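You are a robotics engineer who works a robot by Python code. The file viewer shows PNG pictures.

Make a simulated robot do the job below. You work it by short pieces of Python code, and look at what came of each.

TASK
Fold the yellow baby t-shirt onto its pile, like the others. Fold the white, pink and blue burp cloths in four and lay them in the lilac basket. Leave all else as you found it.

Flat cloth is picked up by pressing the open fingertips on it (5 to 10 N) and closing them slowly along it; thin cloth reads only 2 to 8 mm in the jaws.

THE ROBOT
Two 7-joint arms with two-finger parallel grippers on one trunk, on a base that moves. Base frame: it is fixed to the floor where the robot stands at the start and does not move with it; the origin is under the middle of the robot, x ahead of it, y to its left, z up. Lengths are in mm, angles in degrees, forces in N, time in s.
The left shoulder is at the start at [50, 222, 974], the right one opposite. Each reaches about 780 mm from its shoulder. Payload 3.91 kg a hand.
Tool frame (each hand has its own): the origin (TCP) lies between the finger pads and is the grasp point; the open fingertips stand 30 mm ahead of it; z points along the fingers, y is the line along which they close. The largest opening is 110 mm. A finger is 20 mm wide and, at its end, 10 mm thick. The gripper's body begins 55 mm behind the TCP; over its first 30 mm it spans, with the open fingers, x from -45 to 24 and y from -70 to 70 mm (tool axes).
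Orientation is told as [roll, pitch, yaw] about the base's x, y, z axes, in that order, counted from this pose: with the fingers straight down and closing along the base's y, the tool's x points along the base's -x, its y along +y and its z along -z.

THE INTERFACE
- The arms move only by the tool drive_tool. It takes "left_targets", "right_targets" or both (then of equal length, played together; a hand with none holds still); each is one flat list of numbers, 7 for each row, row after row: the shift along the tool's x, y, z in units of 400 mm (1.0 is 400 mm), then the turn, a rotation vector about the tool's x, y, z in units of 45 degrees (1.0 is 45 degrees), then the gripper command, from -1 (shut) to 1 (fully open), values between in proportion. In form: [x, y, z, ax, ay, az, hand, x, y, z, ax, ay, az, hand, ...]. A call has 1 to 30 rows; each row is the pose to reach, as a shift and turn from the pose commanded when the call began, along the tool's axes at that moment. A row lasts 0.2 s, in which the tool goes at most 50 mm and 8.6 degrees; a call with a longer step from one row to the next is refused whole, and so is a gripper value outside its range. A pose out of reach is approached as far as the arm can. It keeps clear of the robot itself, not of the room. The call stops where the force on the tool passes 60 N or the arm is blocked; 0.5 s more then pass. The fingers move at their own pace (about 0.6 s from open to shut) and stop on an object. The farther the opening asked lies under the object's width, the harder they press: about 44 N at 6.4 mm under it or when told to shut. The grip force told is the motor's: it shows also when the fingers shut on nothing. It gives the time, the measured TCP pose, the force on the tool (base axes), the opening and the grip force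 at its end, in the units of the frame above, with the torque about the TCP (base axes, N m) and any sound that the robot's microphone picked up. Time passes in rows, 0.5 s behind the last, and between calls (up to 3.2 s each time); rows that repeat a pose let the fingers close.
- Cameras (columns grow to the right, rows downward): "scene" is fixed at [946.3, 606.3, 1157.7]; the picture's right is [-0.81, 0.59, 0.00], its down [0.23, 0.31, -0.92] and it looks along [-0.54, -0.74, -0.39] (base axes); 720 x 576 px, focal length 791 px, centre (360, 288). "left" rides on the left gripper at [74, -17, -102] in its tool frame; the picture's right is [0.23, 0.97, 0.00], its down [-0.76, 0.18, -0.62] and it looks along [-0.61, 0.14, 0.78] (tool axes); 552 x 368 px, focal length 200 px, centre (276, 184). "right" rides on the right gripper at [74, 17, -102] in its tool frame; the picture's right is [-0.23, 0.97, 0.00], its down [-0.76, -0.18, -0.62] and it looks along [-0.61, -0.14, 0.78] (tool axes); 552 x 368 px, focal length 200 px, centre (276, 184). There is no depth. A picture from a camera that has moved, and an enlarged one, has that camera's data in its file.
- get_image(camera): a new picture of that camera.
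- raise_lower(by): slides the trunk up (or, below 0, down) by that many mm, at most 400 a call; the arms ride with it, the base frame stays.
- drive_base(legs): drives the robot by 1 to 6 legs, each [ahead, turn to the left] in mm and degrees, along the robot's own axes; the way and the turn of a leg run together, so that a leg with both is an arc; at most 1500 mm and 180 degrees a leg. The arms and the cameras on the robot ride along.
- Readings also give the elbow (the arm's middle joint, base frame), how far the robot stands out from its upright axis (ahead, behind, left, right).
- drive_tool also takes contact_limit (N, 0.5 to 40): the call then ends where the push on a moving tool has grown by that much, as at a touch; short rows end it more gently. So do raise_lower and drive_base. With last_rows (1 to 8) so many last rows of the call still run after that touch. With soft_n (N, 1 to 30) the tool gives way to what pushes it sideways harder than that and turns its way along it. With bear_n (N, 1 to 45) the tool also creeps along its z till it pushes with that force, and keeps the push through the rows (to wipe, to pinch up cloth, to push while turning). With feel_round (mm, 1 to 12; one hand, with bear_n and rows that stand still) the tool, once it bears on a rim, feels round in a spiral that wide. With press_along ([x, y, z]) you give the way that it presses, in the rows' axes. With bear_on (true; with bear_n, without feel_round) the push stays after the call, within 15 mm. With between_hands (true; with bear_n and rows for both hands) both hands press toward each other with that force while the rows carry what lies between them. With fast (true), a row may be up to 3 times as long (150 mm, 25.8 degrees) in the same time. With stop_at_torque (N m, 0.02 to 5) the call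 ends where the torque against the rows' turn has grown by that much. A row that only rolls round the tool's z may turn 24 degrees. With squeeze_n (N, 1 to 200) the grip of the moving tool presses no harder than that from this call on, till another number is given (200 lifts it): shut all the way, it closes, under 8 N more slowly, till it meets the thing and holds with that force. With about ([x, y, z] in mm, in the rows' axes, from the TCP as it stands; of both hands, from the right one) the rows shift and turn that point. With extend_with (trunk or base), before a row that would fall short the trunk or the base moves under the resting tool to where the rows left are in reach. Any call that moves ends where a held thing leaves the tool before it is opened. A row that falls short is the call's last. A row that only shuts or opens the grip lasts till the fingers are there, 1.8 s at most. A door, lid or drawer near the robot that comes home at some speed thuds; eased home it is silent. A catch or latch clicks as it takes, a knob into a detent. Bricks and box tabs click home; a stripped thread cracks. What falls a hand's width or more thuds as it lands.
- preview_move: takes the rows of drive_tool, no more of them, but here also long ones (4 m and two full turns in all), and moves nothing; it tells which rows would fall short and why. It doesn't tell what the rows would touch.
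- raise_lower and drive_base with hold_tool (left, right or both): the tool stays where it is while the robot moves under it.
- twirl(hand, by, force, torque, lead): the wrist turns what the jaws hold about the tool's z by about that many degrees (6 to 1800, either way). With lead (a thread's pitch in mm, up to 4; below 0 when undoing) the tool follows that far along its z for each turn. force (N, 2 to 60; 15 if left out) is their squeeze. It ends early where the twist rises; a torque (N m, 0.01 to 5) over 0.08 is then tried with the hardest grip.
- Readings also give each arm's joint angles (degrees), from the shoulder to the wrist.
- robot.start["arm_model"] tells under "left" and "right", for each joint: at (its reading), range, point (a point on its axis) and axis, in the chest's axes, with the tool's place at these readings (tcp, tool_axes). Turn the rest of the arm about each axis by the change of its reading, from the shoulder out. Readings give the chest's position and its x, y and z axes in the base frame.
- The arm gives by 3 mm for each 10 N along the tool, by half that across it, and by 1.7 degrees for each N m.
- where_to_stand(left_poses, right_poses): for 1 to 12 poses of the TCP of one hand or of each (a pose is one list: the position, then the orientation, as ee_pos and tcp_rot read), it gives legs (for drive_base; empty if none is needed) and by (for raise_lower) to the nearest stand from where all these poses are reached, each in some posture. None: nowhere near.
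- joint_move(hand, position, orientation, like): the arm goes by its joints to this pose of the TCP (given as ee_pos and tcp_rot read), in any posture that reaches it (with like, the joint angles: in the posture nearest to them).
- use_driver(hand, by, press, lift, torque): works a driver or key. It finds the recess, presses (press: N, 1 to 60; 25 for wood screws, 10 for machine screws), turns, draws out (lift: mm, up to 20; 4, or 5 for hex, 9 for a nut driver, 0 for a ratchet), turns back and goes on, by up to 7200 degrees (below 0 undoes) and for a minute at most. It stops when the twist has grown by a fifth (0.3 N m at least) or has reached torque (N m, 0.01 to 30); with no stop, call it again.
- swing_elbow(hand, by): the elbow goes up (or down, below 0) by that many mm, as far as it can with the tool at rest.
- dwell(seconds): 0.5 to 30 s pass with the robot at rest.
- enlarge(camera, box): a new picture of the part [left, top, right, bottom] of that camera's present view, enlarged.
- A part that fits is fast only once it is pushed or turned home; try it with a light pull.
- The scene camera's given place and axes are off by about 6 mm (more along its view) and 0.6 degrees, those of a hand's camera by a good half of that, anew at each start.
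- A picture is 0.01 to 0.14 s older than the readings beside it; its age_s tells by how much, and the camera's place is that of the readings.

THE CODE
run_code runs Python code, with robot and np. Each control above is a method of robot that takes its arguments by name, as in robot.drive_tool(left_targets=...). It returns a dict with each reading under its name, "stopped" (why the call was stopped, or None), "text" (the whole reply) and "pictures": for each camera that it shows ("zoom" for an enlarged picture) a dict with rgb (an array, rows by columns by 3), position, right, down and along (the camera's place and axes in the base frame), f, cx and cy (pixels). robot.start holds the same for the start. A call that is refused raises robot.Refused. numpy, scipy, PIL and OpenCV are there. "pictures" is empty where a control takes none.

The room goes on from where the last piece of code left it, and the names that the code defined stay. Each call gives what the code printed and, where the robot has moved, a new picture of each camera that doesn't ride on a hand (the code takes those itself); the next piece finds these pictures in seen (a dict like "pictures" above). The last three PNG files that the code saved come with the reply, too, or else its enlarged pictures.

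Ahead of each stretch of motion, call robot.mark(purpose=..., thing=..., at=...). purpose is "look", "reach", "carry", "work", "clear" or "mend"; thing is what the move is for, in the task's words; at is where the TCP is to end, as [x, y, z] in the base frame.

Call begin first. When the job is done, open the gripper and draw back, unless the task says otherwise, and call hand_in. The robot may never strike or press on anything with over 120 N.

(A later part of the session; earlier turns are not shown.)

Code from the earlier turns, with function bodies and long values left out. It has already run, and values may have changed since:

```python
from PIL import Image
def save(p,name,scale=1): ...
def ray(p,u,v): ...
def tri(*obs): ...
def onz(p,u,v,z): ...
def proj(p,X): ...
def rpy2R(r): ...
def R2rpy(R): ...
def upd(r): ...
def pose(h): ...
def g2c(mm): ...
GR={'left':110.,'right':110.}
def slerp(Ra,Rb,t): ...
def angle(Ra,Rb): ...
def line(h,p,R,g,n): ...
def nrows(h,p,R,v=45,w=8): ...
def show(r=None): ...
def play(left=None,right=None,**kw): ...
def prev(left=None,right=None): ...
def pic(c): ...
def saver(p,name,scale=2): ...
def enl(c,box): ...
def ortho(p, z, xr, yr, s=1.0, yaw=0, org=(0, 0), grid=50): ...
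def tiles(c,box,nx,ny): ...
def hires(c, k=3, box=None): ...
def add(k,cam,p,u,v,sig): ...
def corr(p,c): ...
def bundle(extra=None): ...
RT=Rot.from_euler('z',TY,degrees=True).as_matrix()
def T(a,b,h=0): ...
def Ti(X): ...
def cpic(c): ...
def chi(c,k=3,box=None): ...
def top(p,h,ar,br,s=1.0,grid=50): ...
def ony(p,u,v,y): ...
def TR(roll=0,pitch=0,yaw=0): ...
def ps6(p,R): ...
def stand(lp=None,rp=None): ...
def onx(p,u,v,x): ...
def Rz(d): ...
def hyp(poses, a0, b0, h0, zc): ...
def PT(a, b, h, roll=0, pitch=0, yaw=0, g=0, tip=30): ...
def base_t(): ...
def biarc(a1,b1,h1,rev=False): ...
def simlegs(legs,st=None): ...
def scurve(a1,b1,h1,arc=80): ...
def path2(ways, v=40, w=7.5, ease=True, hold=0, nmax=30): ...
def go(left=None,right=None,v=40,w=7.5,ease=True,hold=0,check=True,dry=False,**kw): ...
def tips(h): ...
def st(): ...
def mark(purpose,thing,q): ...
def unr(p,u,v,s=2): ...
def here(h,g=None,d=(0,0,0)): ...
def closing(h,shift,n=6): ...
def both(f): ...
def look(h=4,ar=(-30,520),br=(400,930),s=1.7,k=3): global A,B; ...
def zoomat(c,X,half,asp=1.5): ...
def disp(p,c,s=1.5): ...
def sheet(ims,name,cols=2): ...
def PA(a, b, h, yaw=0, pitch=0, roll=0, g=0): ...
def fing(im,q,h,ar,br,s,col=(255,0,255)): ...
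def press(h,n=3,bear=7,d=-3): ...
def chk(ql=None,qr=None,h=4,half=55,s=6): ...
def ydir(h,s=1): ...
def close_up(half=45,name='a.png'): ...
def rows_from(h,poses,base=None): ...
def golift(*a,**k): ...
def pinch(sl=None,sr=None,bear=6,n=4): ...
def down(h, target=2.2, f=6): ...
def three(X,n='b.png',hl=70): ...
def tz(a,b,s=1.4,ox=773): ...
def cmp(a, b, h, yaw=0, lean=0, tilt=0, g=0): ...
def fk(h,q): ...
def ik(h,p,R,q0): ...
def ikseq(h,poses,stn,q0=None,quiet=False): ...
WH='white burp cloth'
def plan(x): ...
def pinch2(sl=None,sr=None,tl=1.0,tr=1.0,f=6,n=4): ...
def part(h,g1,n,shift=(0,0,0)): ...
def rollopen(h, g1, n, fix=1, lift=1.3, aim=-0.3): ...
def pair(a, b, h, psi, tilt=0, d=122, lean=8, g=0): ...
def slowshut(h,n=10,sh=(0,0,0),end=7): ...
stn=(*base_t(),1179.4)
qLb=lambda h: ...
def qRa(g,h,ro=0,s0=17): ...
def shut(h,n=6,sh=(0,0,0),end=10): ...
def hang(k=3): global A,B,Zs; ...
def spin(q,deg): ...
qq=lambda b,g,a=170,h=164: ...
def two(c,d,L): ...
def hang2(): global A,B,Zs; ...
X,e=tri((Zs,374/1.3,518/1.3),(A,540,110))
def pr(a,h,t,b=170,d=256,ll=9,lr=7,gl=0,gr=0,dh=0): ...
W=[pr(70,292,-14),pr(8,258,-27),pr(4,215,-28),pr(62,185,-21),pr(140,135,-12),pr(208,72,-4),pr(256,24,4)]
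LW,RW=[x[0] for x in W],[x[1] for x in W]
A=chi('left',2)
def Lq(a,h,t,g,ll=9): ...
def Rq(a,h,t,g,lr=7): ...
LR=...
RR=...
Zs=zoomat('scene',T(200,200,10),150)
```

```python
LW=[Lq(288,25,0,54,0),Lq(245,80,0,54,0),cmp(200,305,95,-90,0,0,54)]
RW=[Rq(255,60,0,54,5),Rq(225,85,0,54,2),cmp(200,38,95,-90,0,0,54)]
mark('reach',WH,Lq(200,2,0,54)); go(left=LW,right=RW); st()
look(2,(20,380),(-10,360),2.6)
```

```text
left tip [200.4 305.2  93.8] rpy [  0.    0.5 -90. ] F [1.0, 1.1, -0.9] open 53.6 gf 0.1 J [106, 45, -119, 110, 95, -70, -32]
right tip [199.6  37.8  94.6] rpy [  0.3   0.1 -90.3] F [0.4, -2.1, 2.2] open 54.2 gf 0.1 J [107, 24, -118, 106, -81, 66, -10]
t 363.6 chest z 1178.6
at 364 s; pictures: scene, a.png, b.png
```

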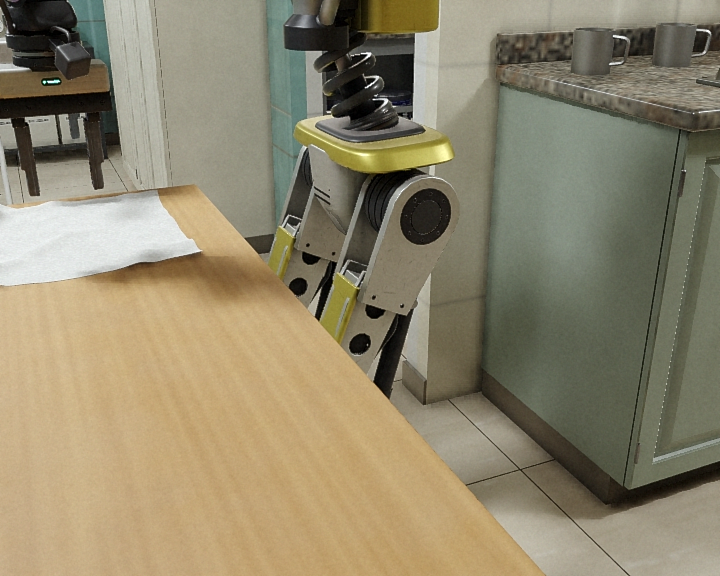

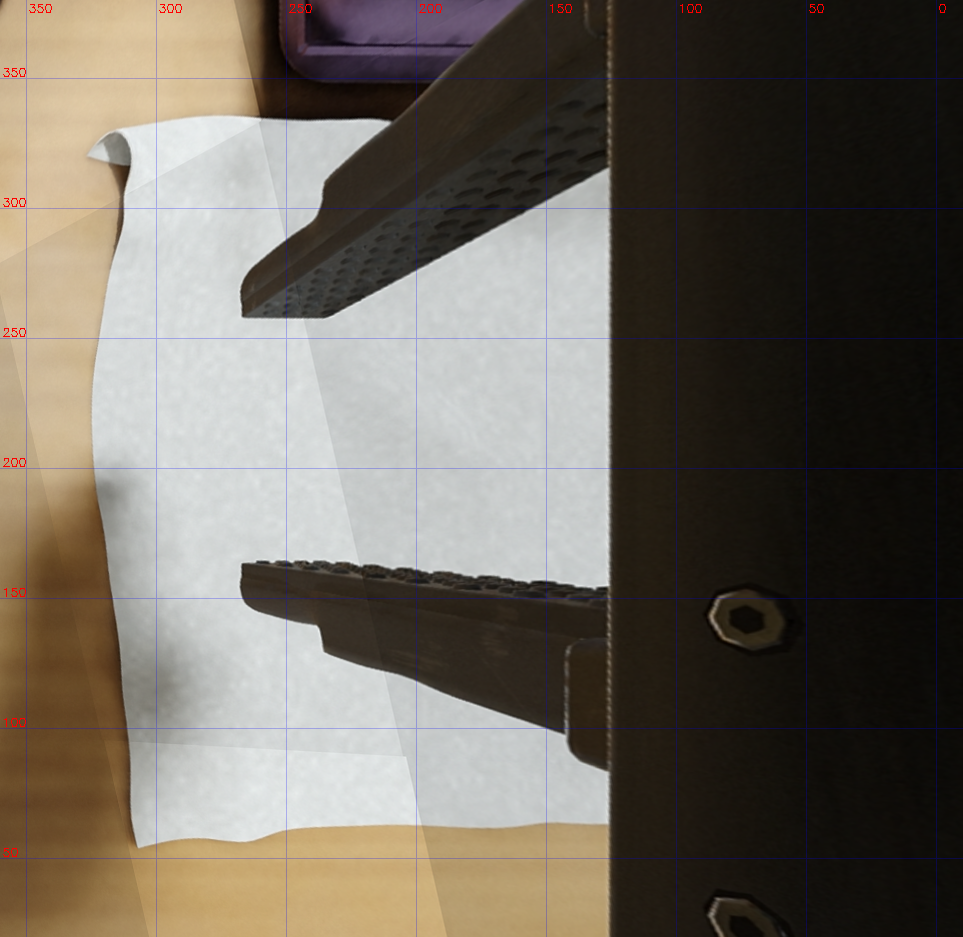

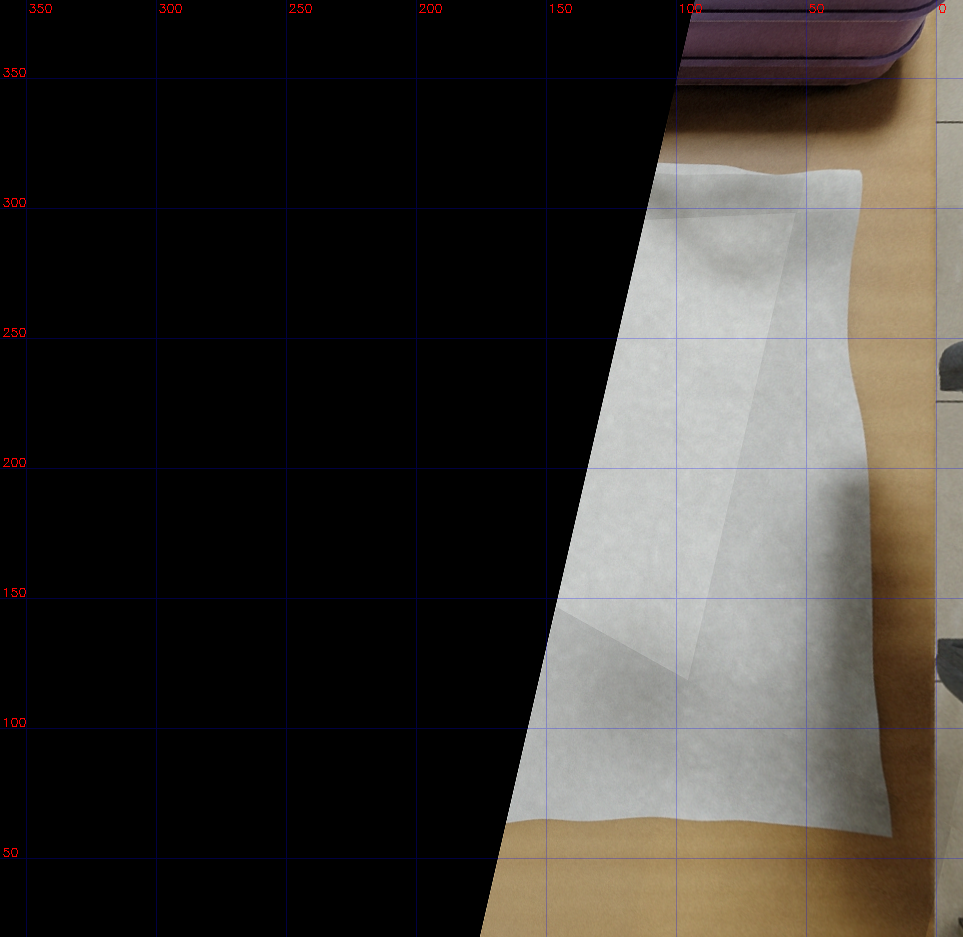

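```python
qL=lambda h,g=54: PA(217,308,h,-90,0,0,g); qR=lambda h,g=54: PA(218,46,h,-90,0,0,g)
mark('reach',WH,qR(2)); go(left=[qL(40),qL(8)],right=[qR(40),qR(8)],v=30)
play(left=[qL(3),qL(0),qL(-1)],right=[qR(3),qR(0),qR(-1)]); st()
def fshut(h,n=5,sh=(0,0,0),end=14):
    g0=GR[h]; out=[here(h,g0+(end-g0)*i/n,np.array(sh,float)*i/n) for i in range(1,n+1)]
    return out+[here(h,0,sh)]*2
play(left=fshut('left',6,(0,0,-0.4)),right=fshut('right',6,(0,0,-0.4))); st()
close_up(55,'b.png')
```

```text
left tip [217.2 308.3   1.3] rpy [  0.1  -0.1 -90. ] F [0.7, 0.1, 2.2] open 53.6 gf 0.0 J [94, 41, -122, 100, 88, -61, -34]
right tip [218.   46.9   1.4] rpy [  0.   -0.3 -90.3] F [0.5, 0.1, 3.1] open 54.2 gf 0.1 J [95, 17, -124, 95, -87, 58, -12]
t 365.6 chest z 1178.3
left tip [217.2 308.1   1.2] rpy [ -0.    0.1 -89.7] F [0.1, 1.8, 3.6] open 1.9 gf 43.9 J [94, 40, -122, 100, 88, -60, -33]
right tip [217.6  47.1   1.3] rpy [  0.2   0.  -90.1] F [0.1, -1.1, 5.7] open 9.0 gf 43.6 J [95, 17, -124, 95, -88, 58, -11]
t 370.0 chest z 1181.1
at 370 s; pictures: scene, b.png
```

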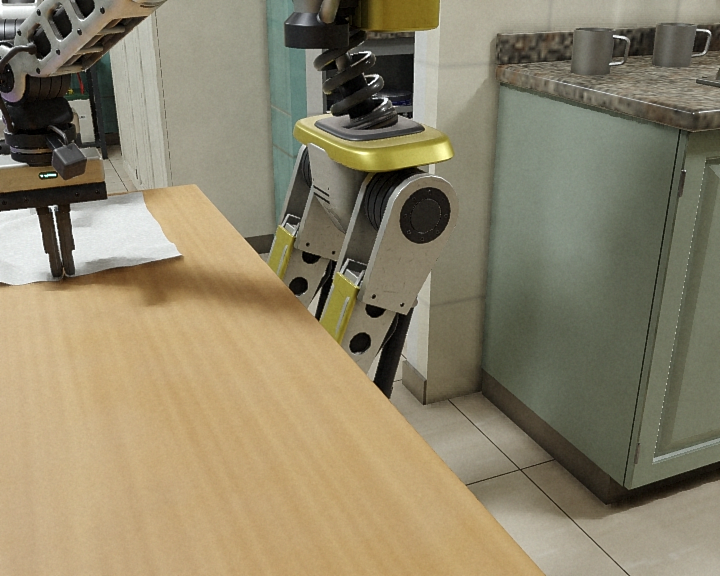

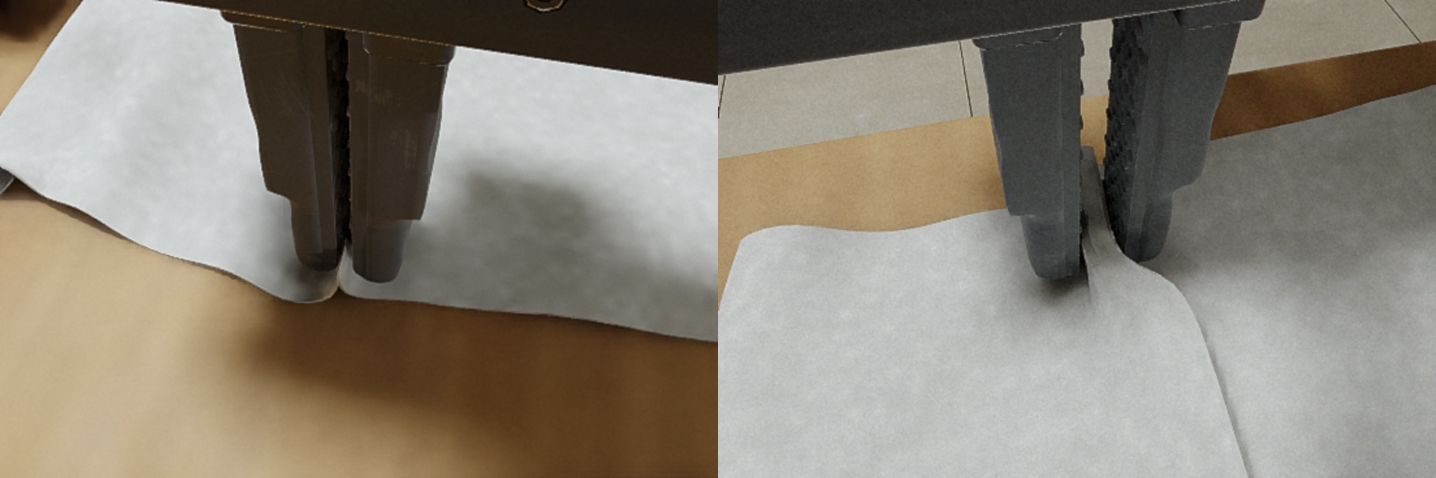

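```python
def p2(a,h,t=0,g=0,bl=309,br=45): return cmp(a,bl,h,-90,0,t,g),cmp(a,br,h,-90,0,t,g)
W=[p2(217,45),p2(222,110),p2(240,158)]
mark('work',WH,W[-1][1]); golift(left=[x[0] for x in W],right=[x[1] for x in W],v=30); st()
hang2()
```

```text
left tip [239.7 309.7 155.8] rpy [  0.1   0.1 -90.2] F [0.4, 1.3, -1.0] open 1.9 gf 44.2 J [110, 43, -114, 100, 103, -78, -40]
right tip [240.7  45.2 157.8] rpy [ -0.5  -0.2 -90.2] F [0.9, 0.7, -0.3] open 8.7 gf 43.1 J [111, 22, -113, 95, -71, 74, -20]
t 372.4 chest z 1179.5
at 373 s; pictures: scene, b.png, a.png, c.png
```

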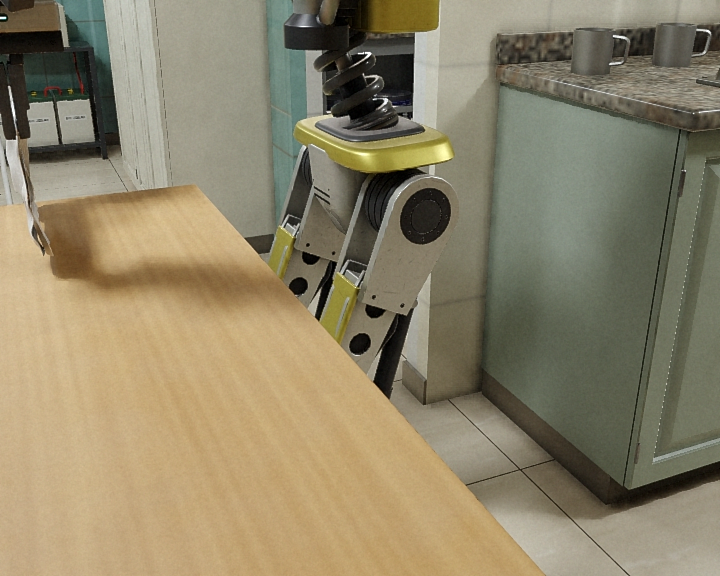

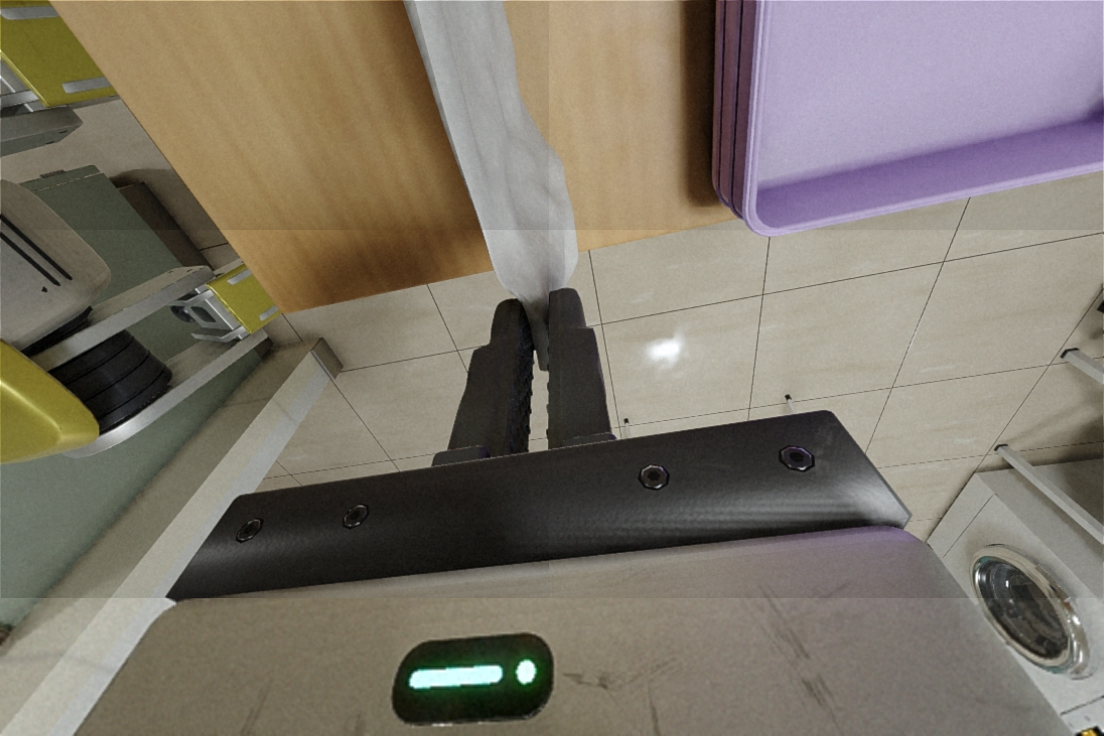

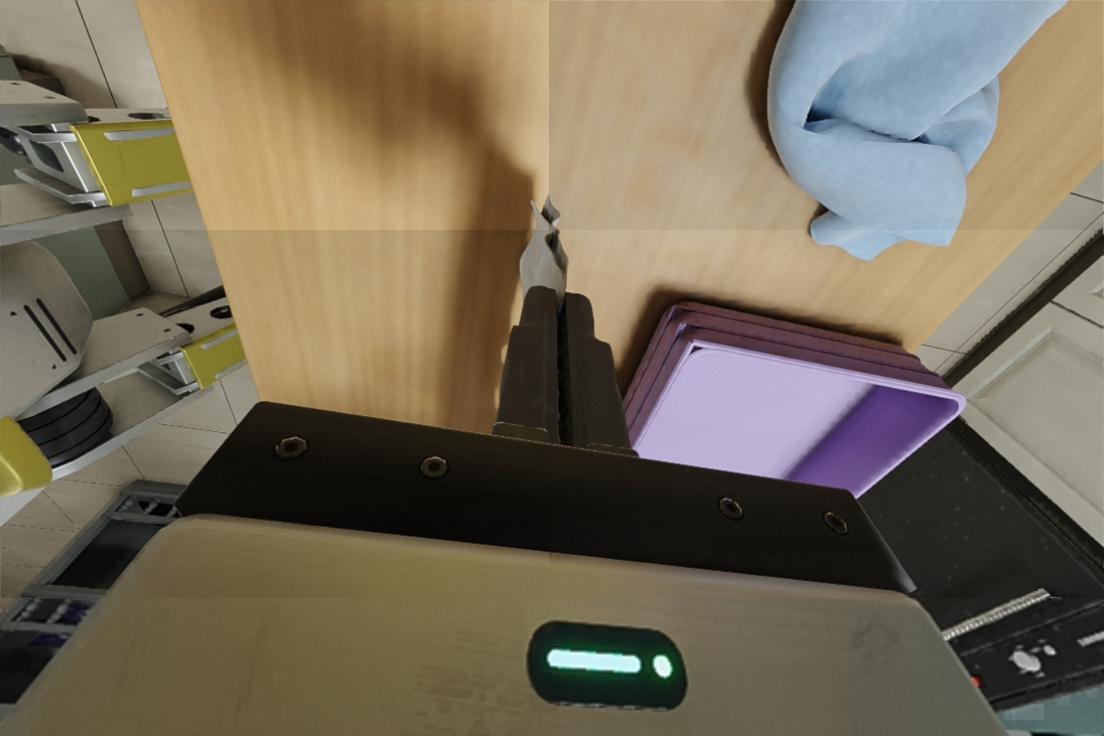

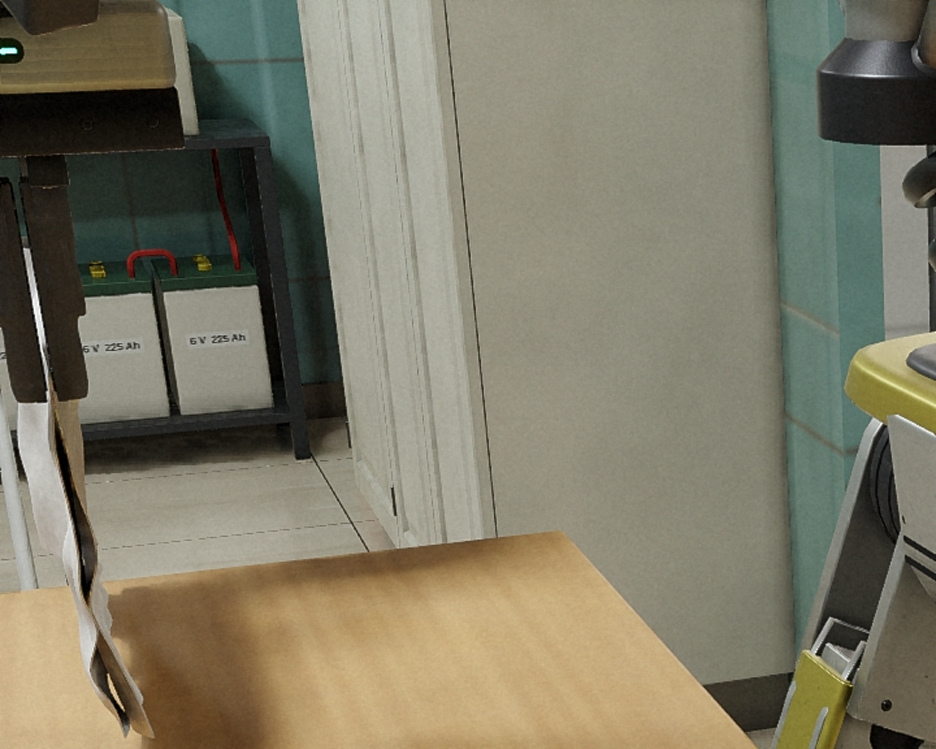

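```python
W=[p2(290,150,8),p2(296,134,12),p2(262,118,18),p2(222,92,24),p2(180,58,28),p2(148,28,30),p2(128,13,30)]
mark('work',WH,W[-1][1]); go(left=[x[0] for x in W],right=[x[1] for x in W],v=26); st()
Zs=zoomat('scene',T(190,200,10),130); Image.fromarray(disp(Zs,'scene',1.5)).save('c.png'); close_up(70,'b.png')
```

```text
left tip [128.3 308.6  13.5] rpy [ 29.7  -0.2 -90.2] F [1.0, -0.1, -1.2] open 1.9 gf 44.6 J [82, 59, -125, 139, 22, -68, 8]
right tip [128.8  44.4  12.7] rpy [ 30.1   0.  -89.9] F [1.1, 0.8, 1.4] open 8.7 gf 43.2 J [96, 9, -132, 130, -138, 77, 50]
t 377.0 chest z 1178.2
at 377 s; pictures: scene, c.png, b.png
```

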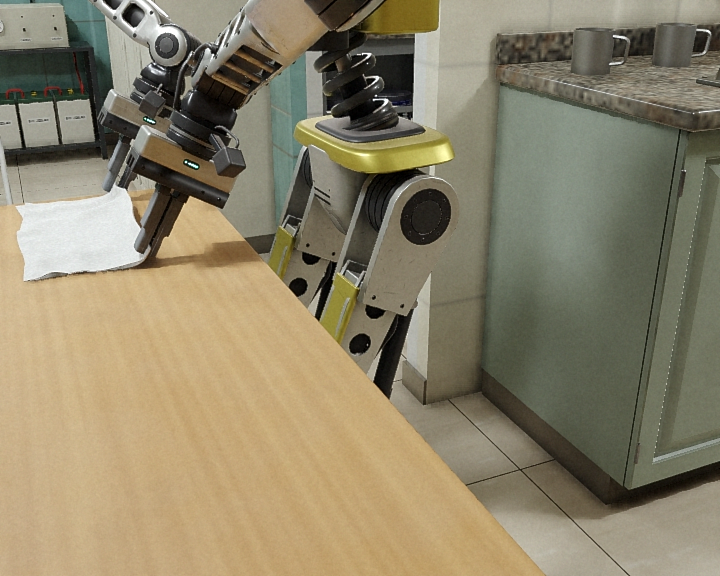

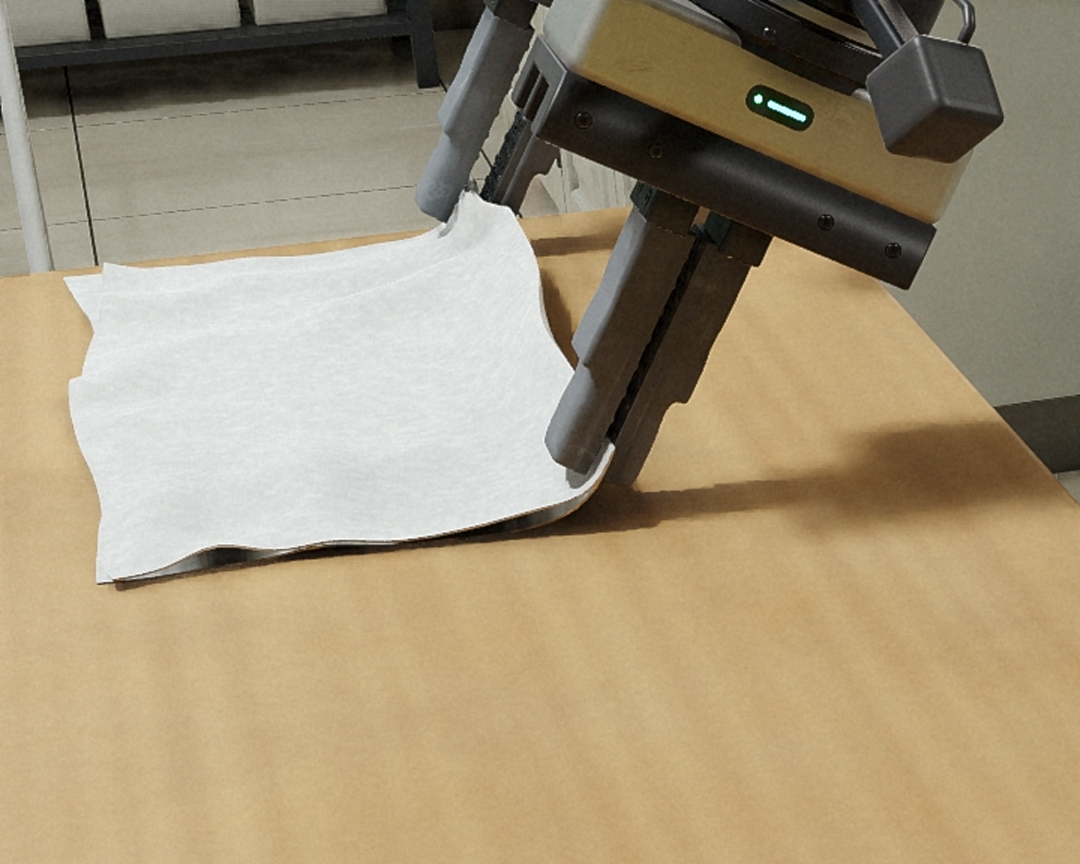

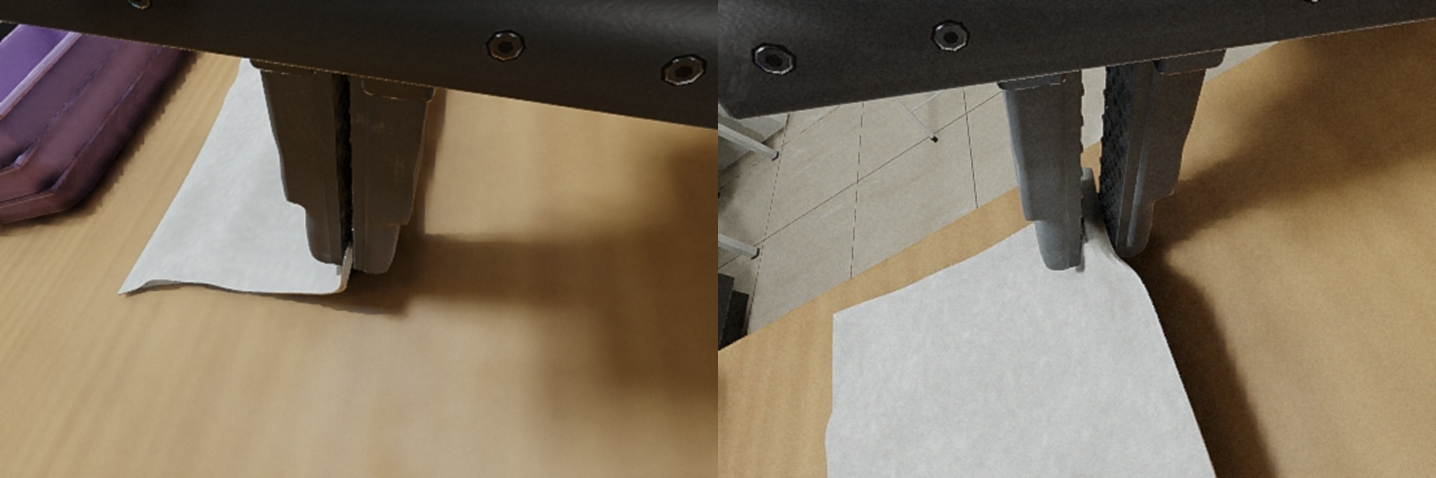

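```python
W=[p2(127,15,29,10),p2(123,19,26,22),p2(118,24,21,28),p2(114,34,15,32),p2(114,50,9,36)]
mark('clear',WH,W[-1][1]); play(left=[x[0] for x in W],right=[x[1] for x in W])
W=[pair(140,176,80,-108,3,235,4,44),pair(172,174,85,-148,0,170,8,52),pair(183,173,70,-180,0,135,8,54)]
mark('reach',WH,pair(183,173,3,-180,0,135,8,54)[1]); go(left=[x[0] for x in W],right=[x[1] for x in W]); st()
look(3,(70,300),(0,350),3)
```

```text
left tip [250.4 173.   68.4] rpy [   0.    -8.4 -179.9] F [-0.5, 0.7, 0.3] open 53.0 gf 0.2 J [91, 18, -106, 80, 102, -79, -123]
right tip [115.6 172.5  69.4] rpy [-1.000e-01  8.200e+00 -1.799e+02] F [-0.5, -0.2, 0.9] open 54.6 gf 0.1 J [99, -2, -111, 106, -95, 70, 111]
t 381.9 chest z 1178.2
at 382 s; pictures: scene, a.png, b.png
```

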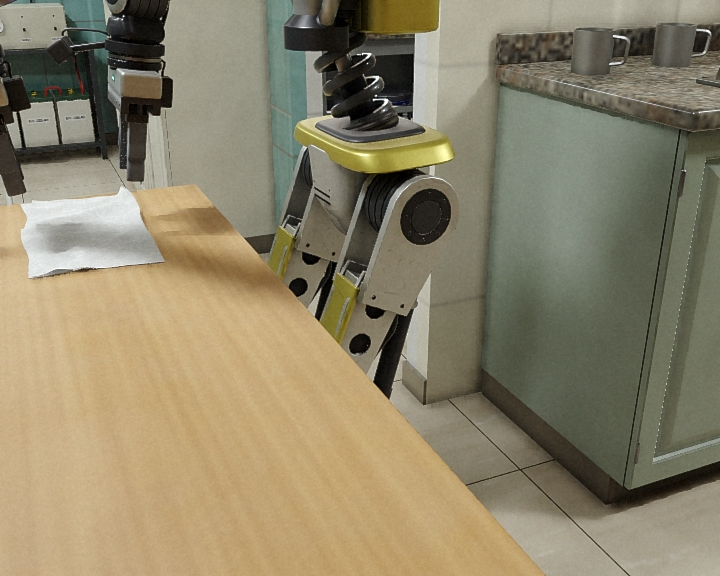

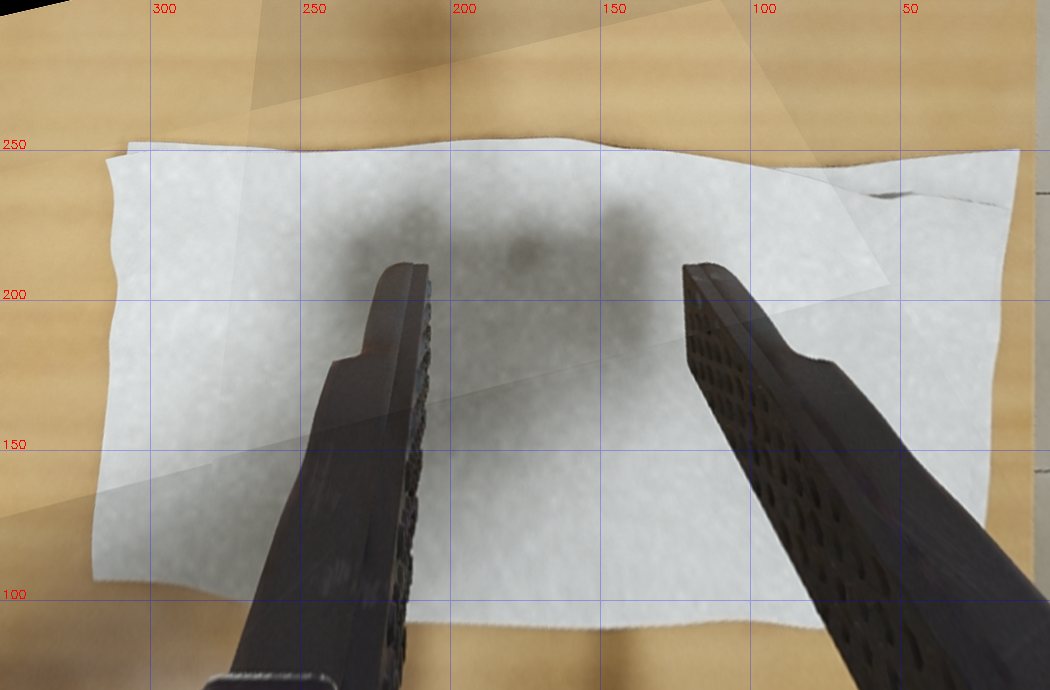

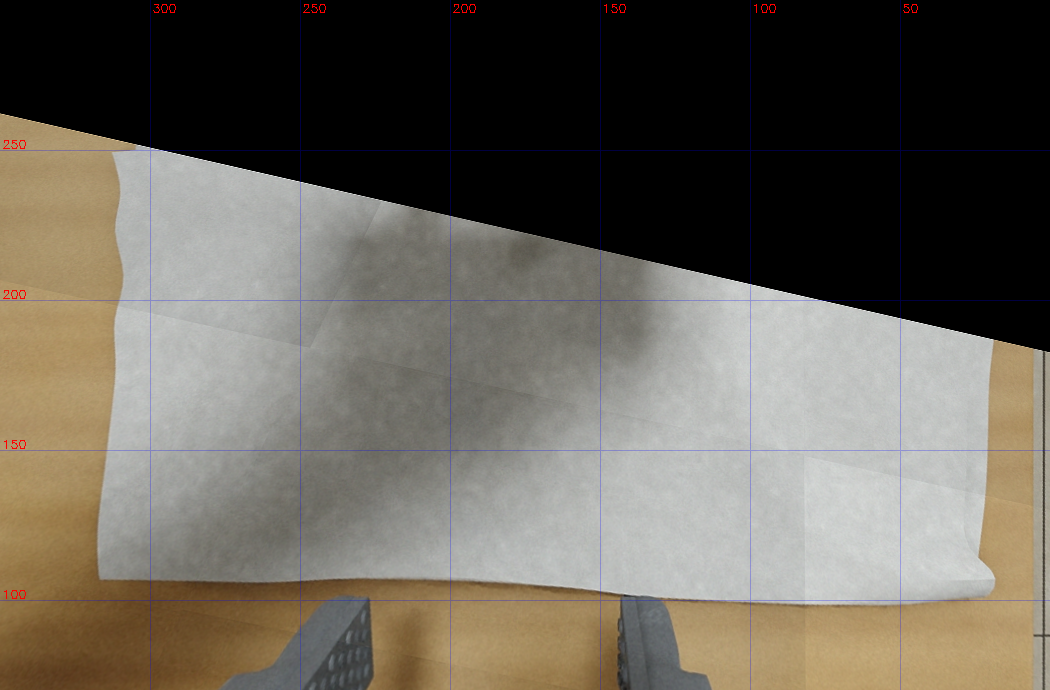

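```python
qL=lambda h,g=56: PA(237,166,h,-180,-8,0,g); qR=lambda h,g=56: PA(119,167,h,-180,6,0,g)
go(left=[qL(26)],right=[qR(26)],v=30); st()
chk(qL(3),qR(3),3); close_up(55,'b.png')
```

```text
left tip [236.7 167.1  26.1] rpy [  0.2  -8.  180. ] F [0.6, 0.4, -0.5] open 55.8 gf 0.1 J [88, 17, -109, 81, 98, -74, -121]
right tip [118.4 167.7  25.8] rpy [ 1.000e-01  6.100e+00 -1.799e+02] F [-0.3, -0.9, 0.5] open 54.6 gf 0.0 J [94, -2, -115, 102, -98, 66, 109]
t 382.7 chest z 1179.6
at 383 s; pictures: scene, a.png, b.png
```

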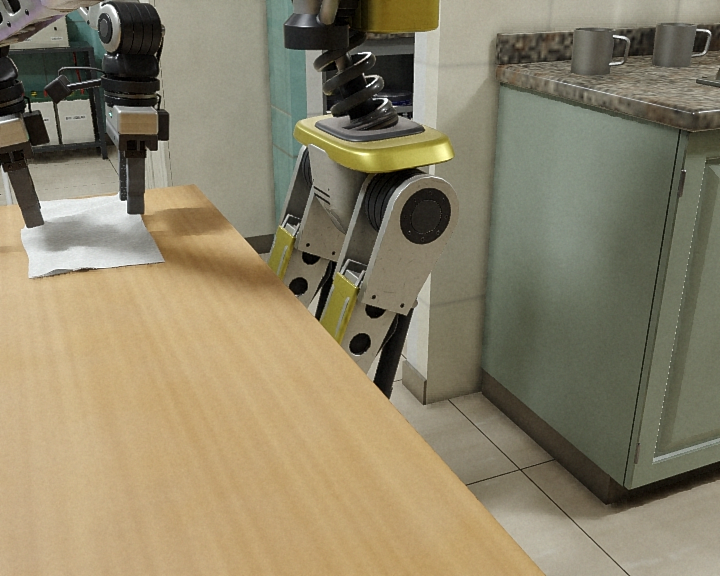

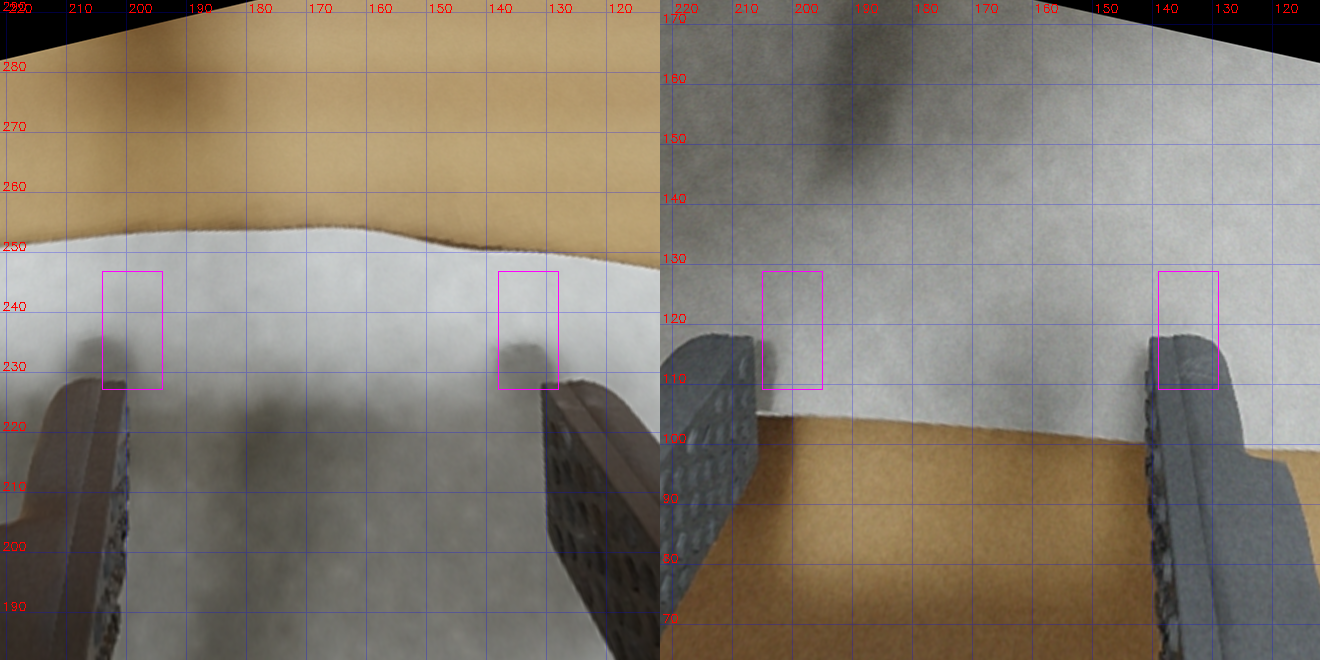

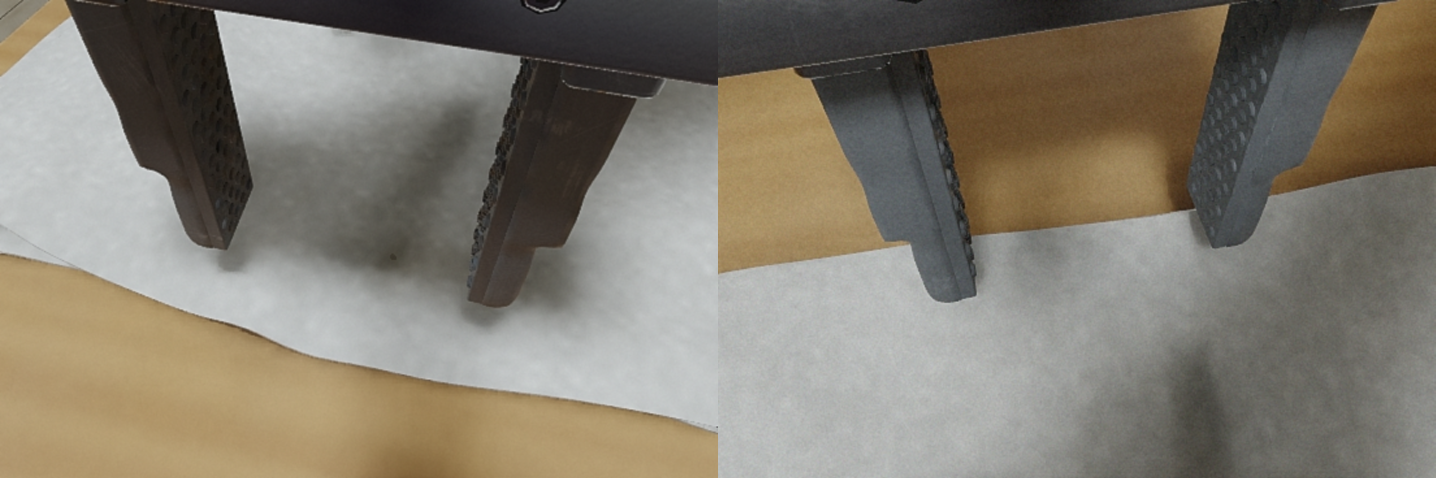

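```python
qL=lambda h,g=56: PA(226,165,h,-180,-9,0,g); qR=lambda h,g=56: PA(118,166,h,-180,6,0,g)
play(left=[qL(16),qL(8),qL(4),qL(1.2),qL(0.2),qL(0.2)],right=[qR(16),qR(8),qR(4),qR(0.8),qR(-0.2),qR(-0.2)]); st()
play(left=fshut('left',7,(0,0,-0.5),16),right=fshut('right',7,(0,0,-0.5),16)); st()
close_up(40,'b.png'); Zs=zoomat('scene',T(180,200,10),120); Image.fromarray(disp(Zs,'scene',1.5)).save('c.png')
```

```text
left tip [226.6 164.    3.3] rpy [-1.0e-01 -8.8e+00  1.8e+02] F [0.5, 1.3, 5.2] open 55.8 gf 0.1 J [85, 16, -110, 80, 97, -73, -120]
right tip [117.8 165.9   2.2] rpy [  0.2   5.9 179.8] F [0.7, -1.0, 7.5] open 54.9 gf 0.0 J [91, -3, -118, 100, -101, 65, 110]
t 383.9 chest z 1179.8
left tip [226.8 164.5   3.2] rpy [  -0.3   -9.  -179.9] F [-1.0, 1.4, 5.2] open 5.6 gf 5.2 J [85, 16, -110, 80, 97, -73, -120]
right tip [117.9 166.1   2.2] rpy [  0.3   5.9 180. ] F [0.1, -0.4, 7.0] open 2.5 gf 43.8 J [91, -3, -118, 100, -101, 65, 110]
t 392.1 chest z 1179.6
at 392 s; pictures: scene, b.png, c.png
```

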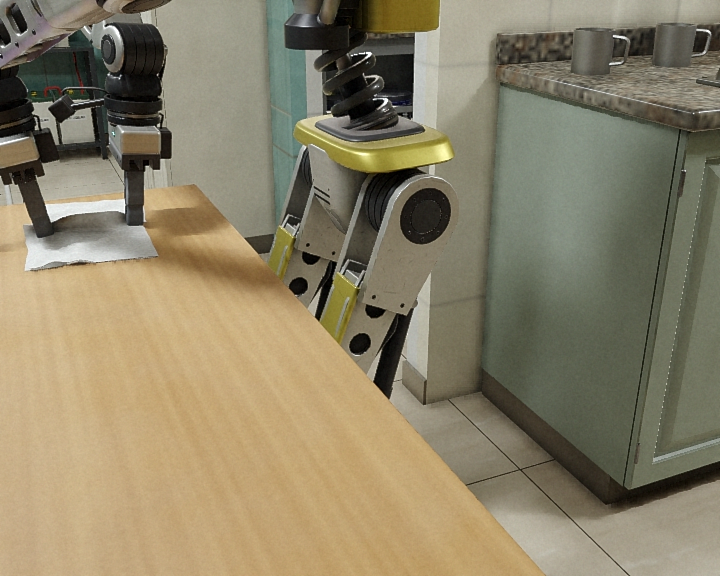

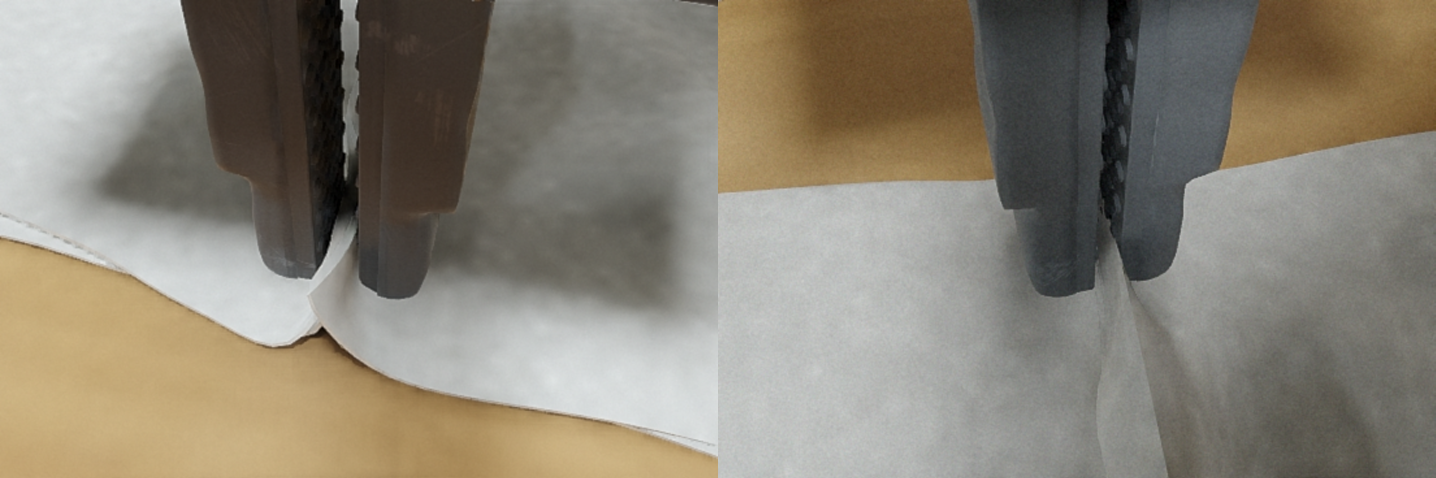

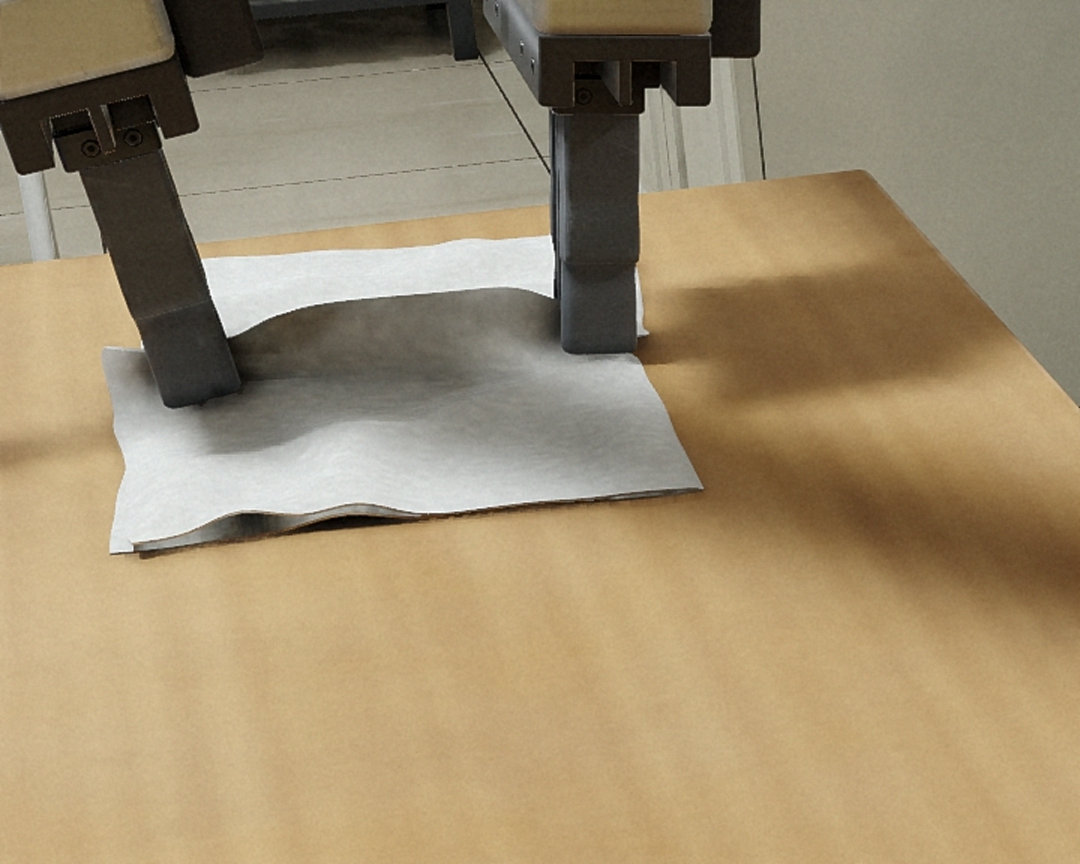

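```python
r=play(left=[here('left',15),here('left',0),here('left',0)]); st()
close_up(35,'b.png')
```

```text
left tip [226.6 164.6   3.4] rpy [  -0.3   -8.9 -179.9] F [-0.9, -0.3, 1.8] open 2.8 gf 44.0 J [85, 16, -110, 80, 97, -73, -120]
right tip [118.  166.1   2.2] rpy [  0.3   5.9 180. ] F [0.0, -0.3, 6.9] open 2.5 gf 44.0 J [91, -3, -118, 100, -101, 65, 110]
t 393.7 chest z 1179.6
at 394 s; pictures: scene, b.png
```

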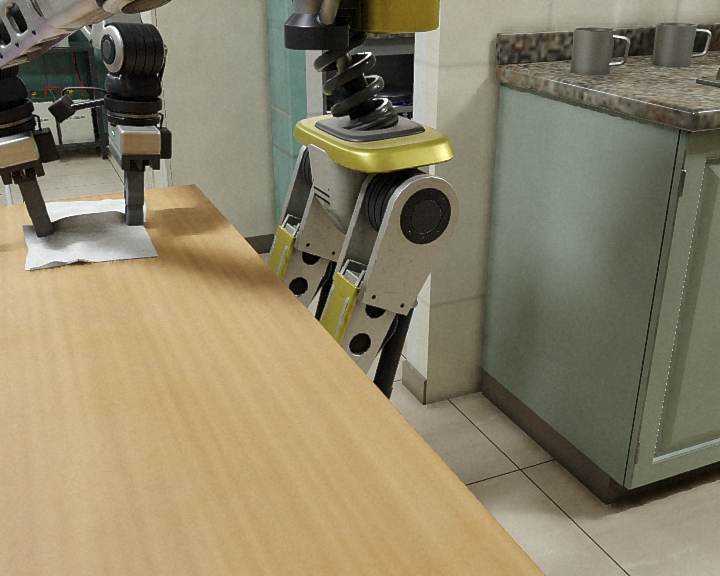

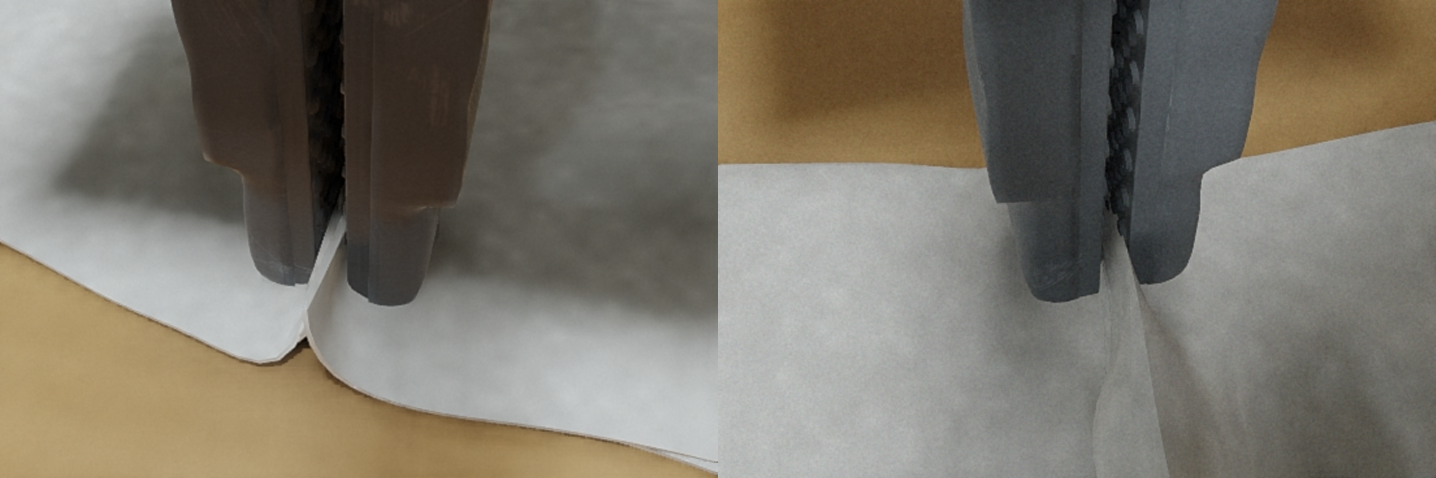

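```python
def pq(a,b,h,psi=-180,tilt=0,d=109,ll=9,lr=6,g=0):
    u=-np.array([np.cos(np.radians(psi)),np.sin(np.radians(psi))])*d/2
    return cmp(a+u[0],b+u[1],h+0.5,psi,-ll,tilt,g),cmp(a-u[0],b-u[1],h-0.5,psi,lr,tilt,g)
def go2(W,lift=False,**k): return (golift if lift else go)(left=[x[0] for x in W],right=[x[1] for x in W],**k)
W=[pq(172,165,50),pq(173,165,120),pq(180,165,175)]
mark('work',WH,W[-1][1]); go2(W,True,v=28); st()
hang2()
```

```text
left tip [234.3 165.4 172.4] rpy [ 1.0e-01 -9.2e+00  1.8e+02] F [0.8, 0.3, -1.7] open 2.8 gf 43.7 J [101, 19, -100, 84, 109, -89, -120]
right tip [126.4 163.8 174.8] rpy [-1.0e-01  6.0e+00  1.8e+02] F [-0.2, 1.8, -0.8] open 2.2 gf 44.1 J [108, 4, -99, 106, -81, 79, 103]
t 395.8 chest z 1179.5
at 397 s; pictures: scene, b.png, a.png, c.png
```

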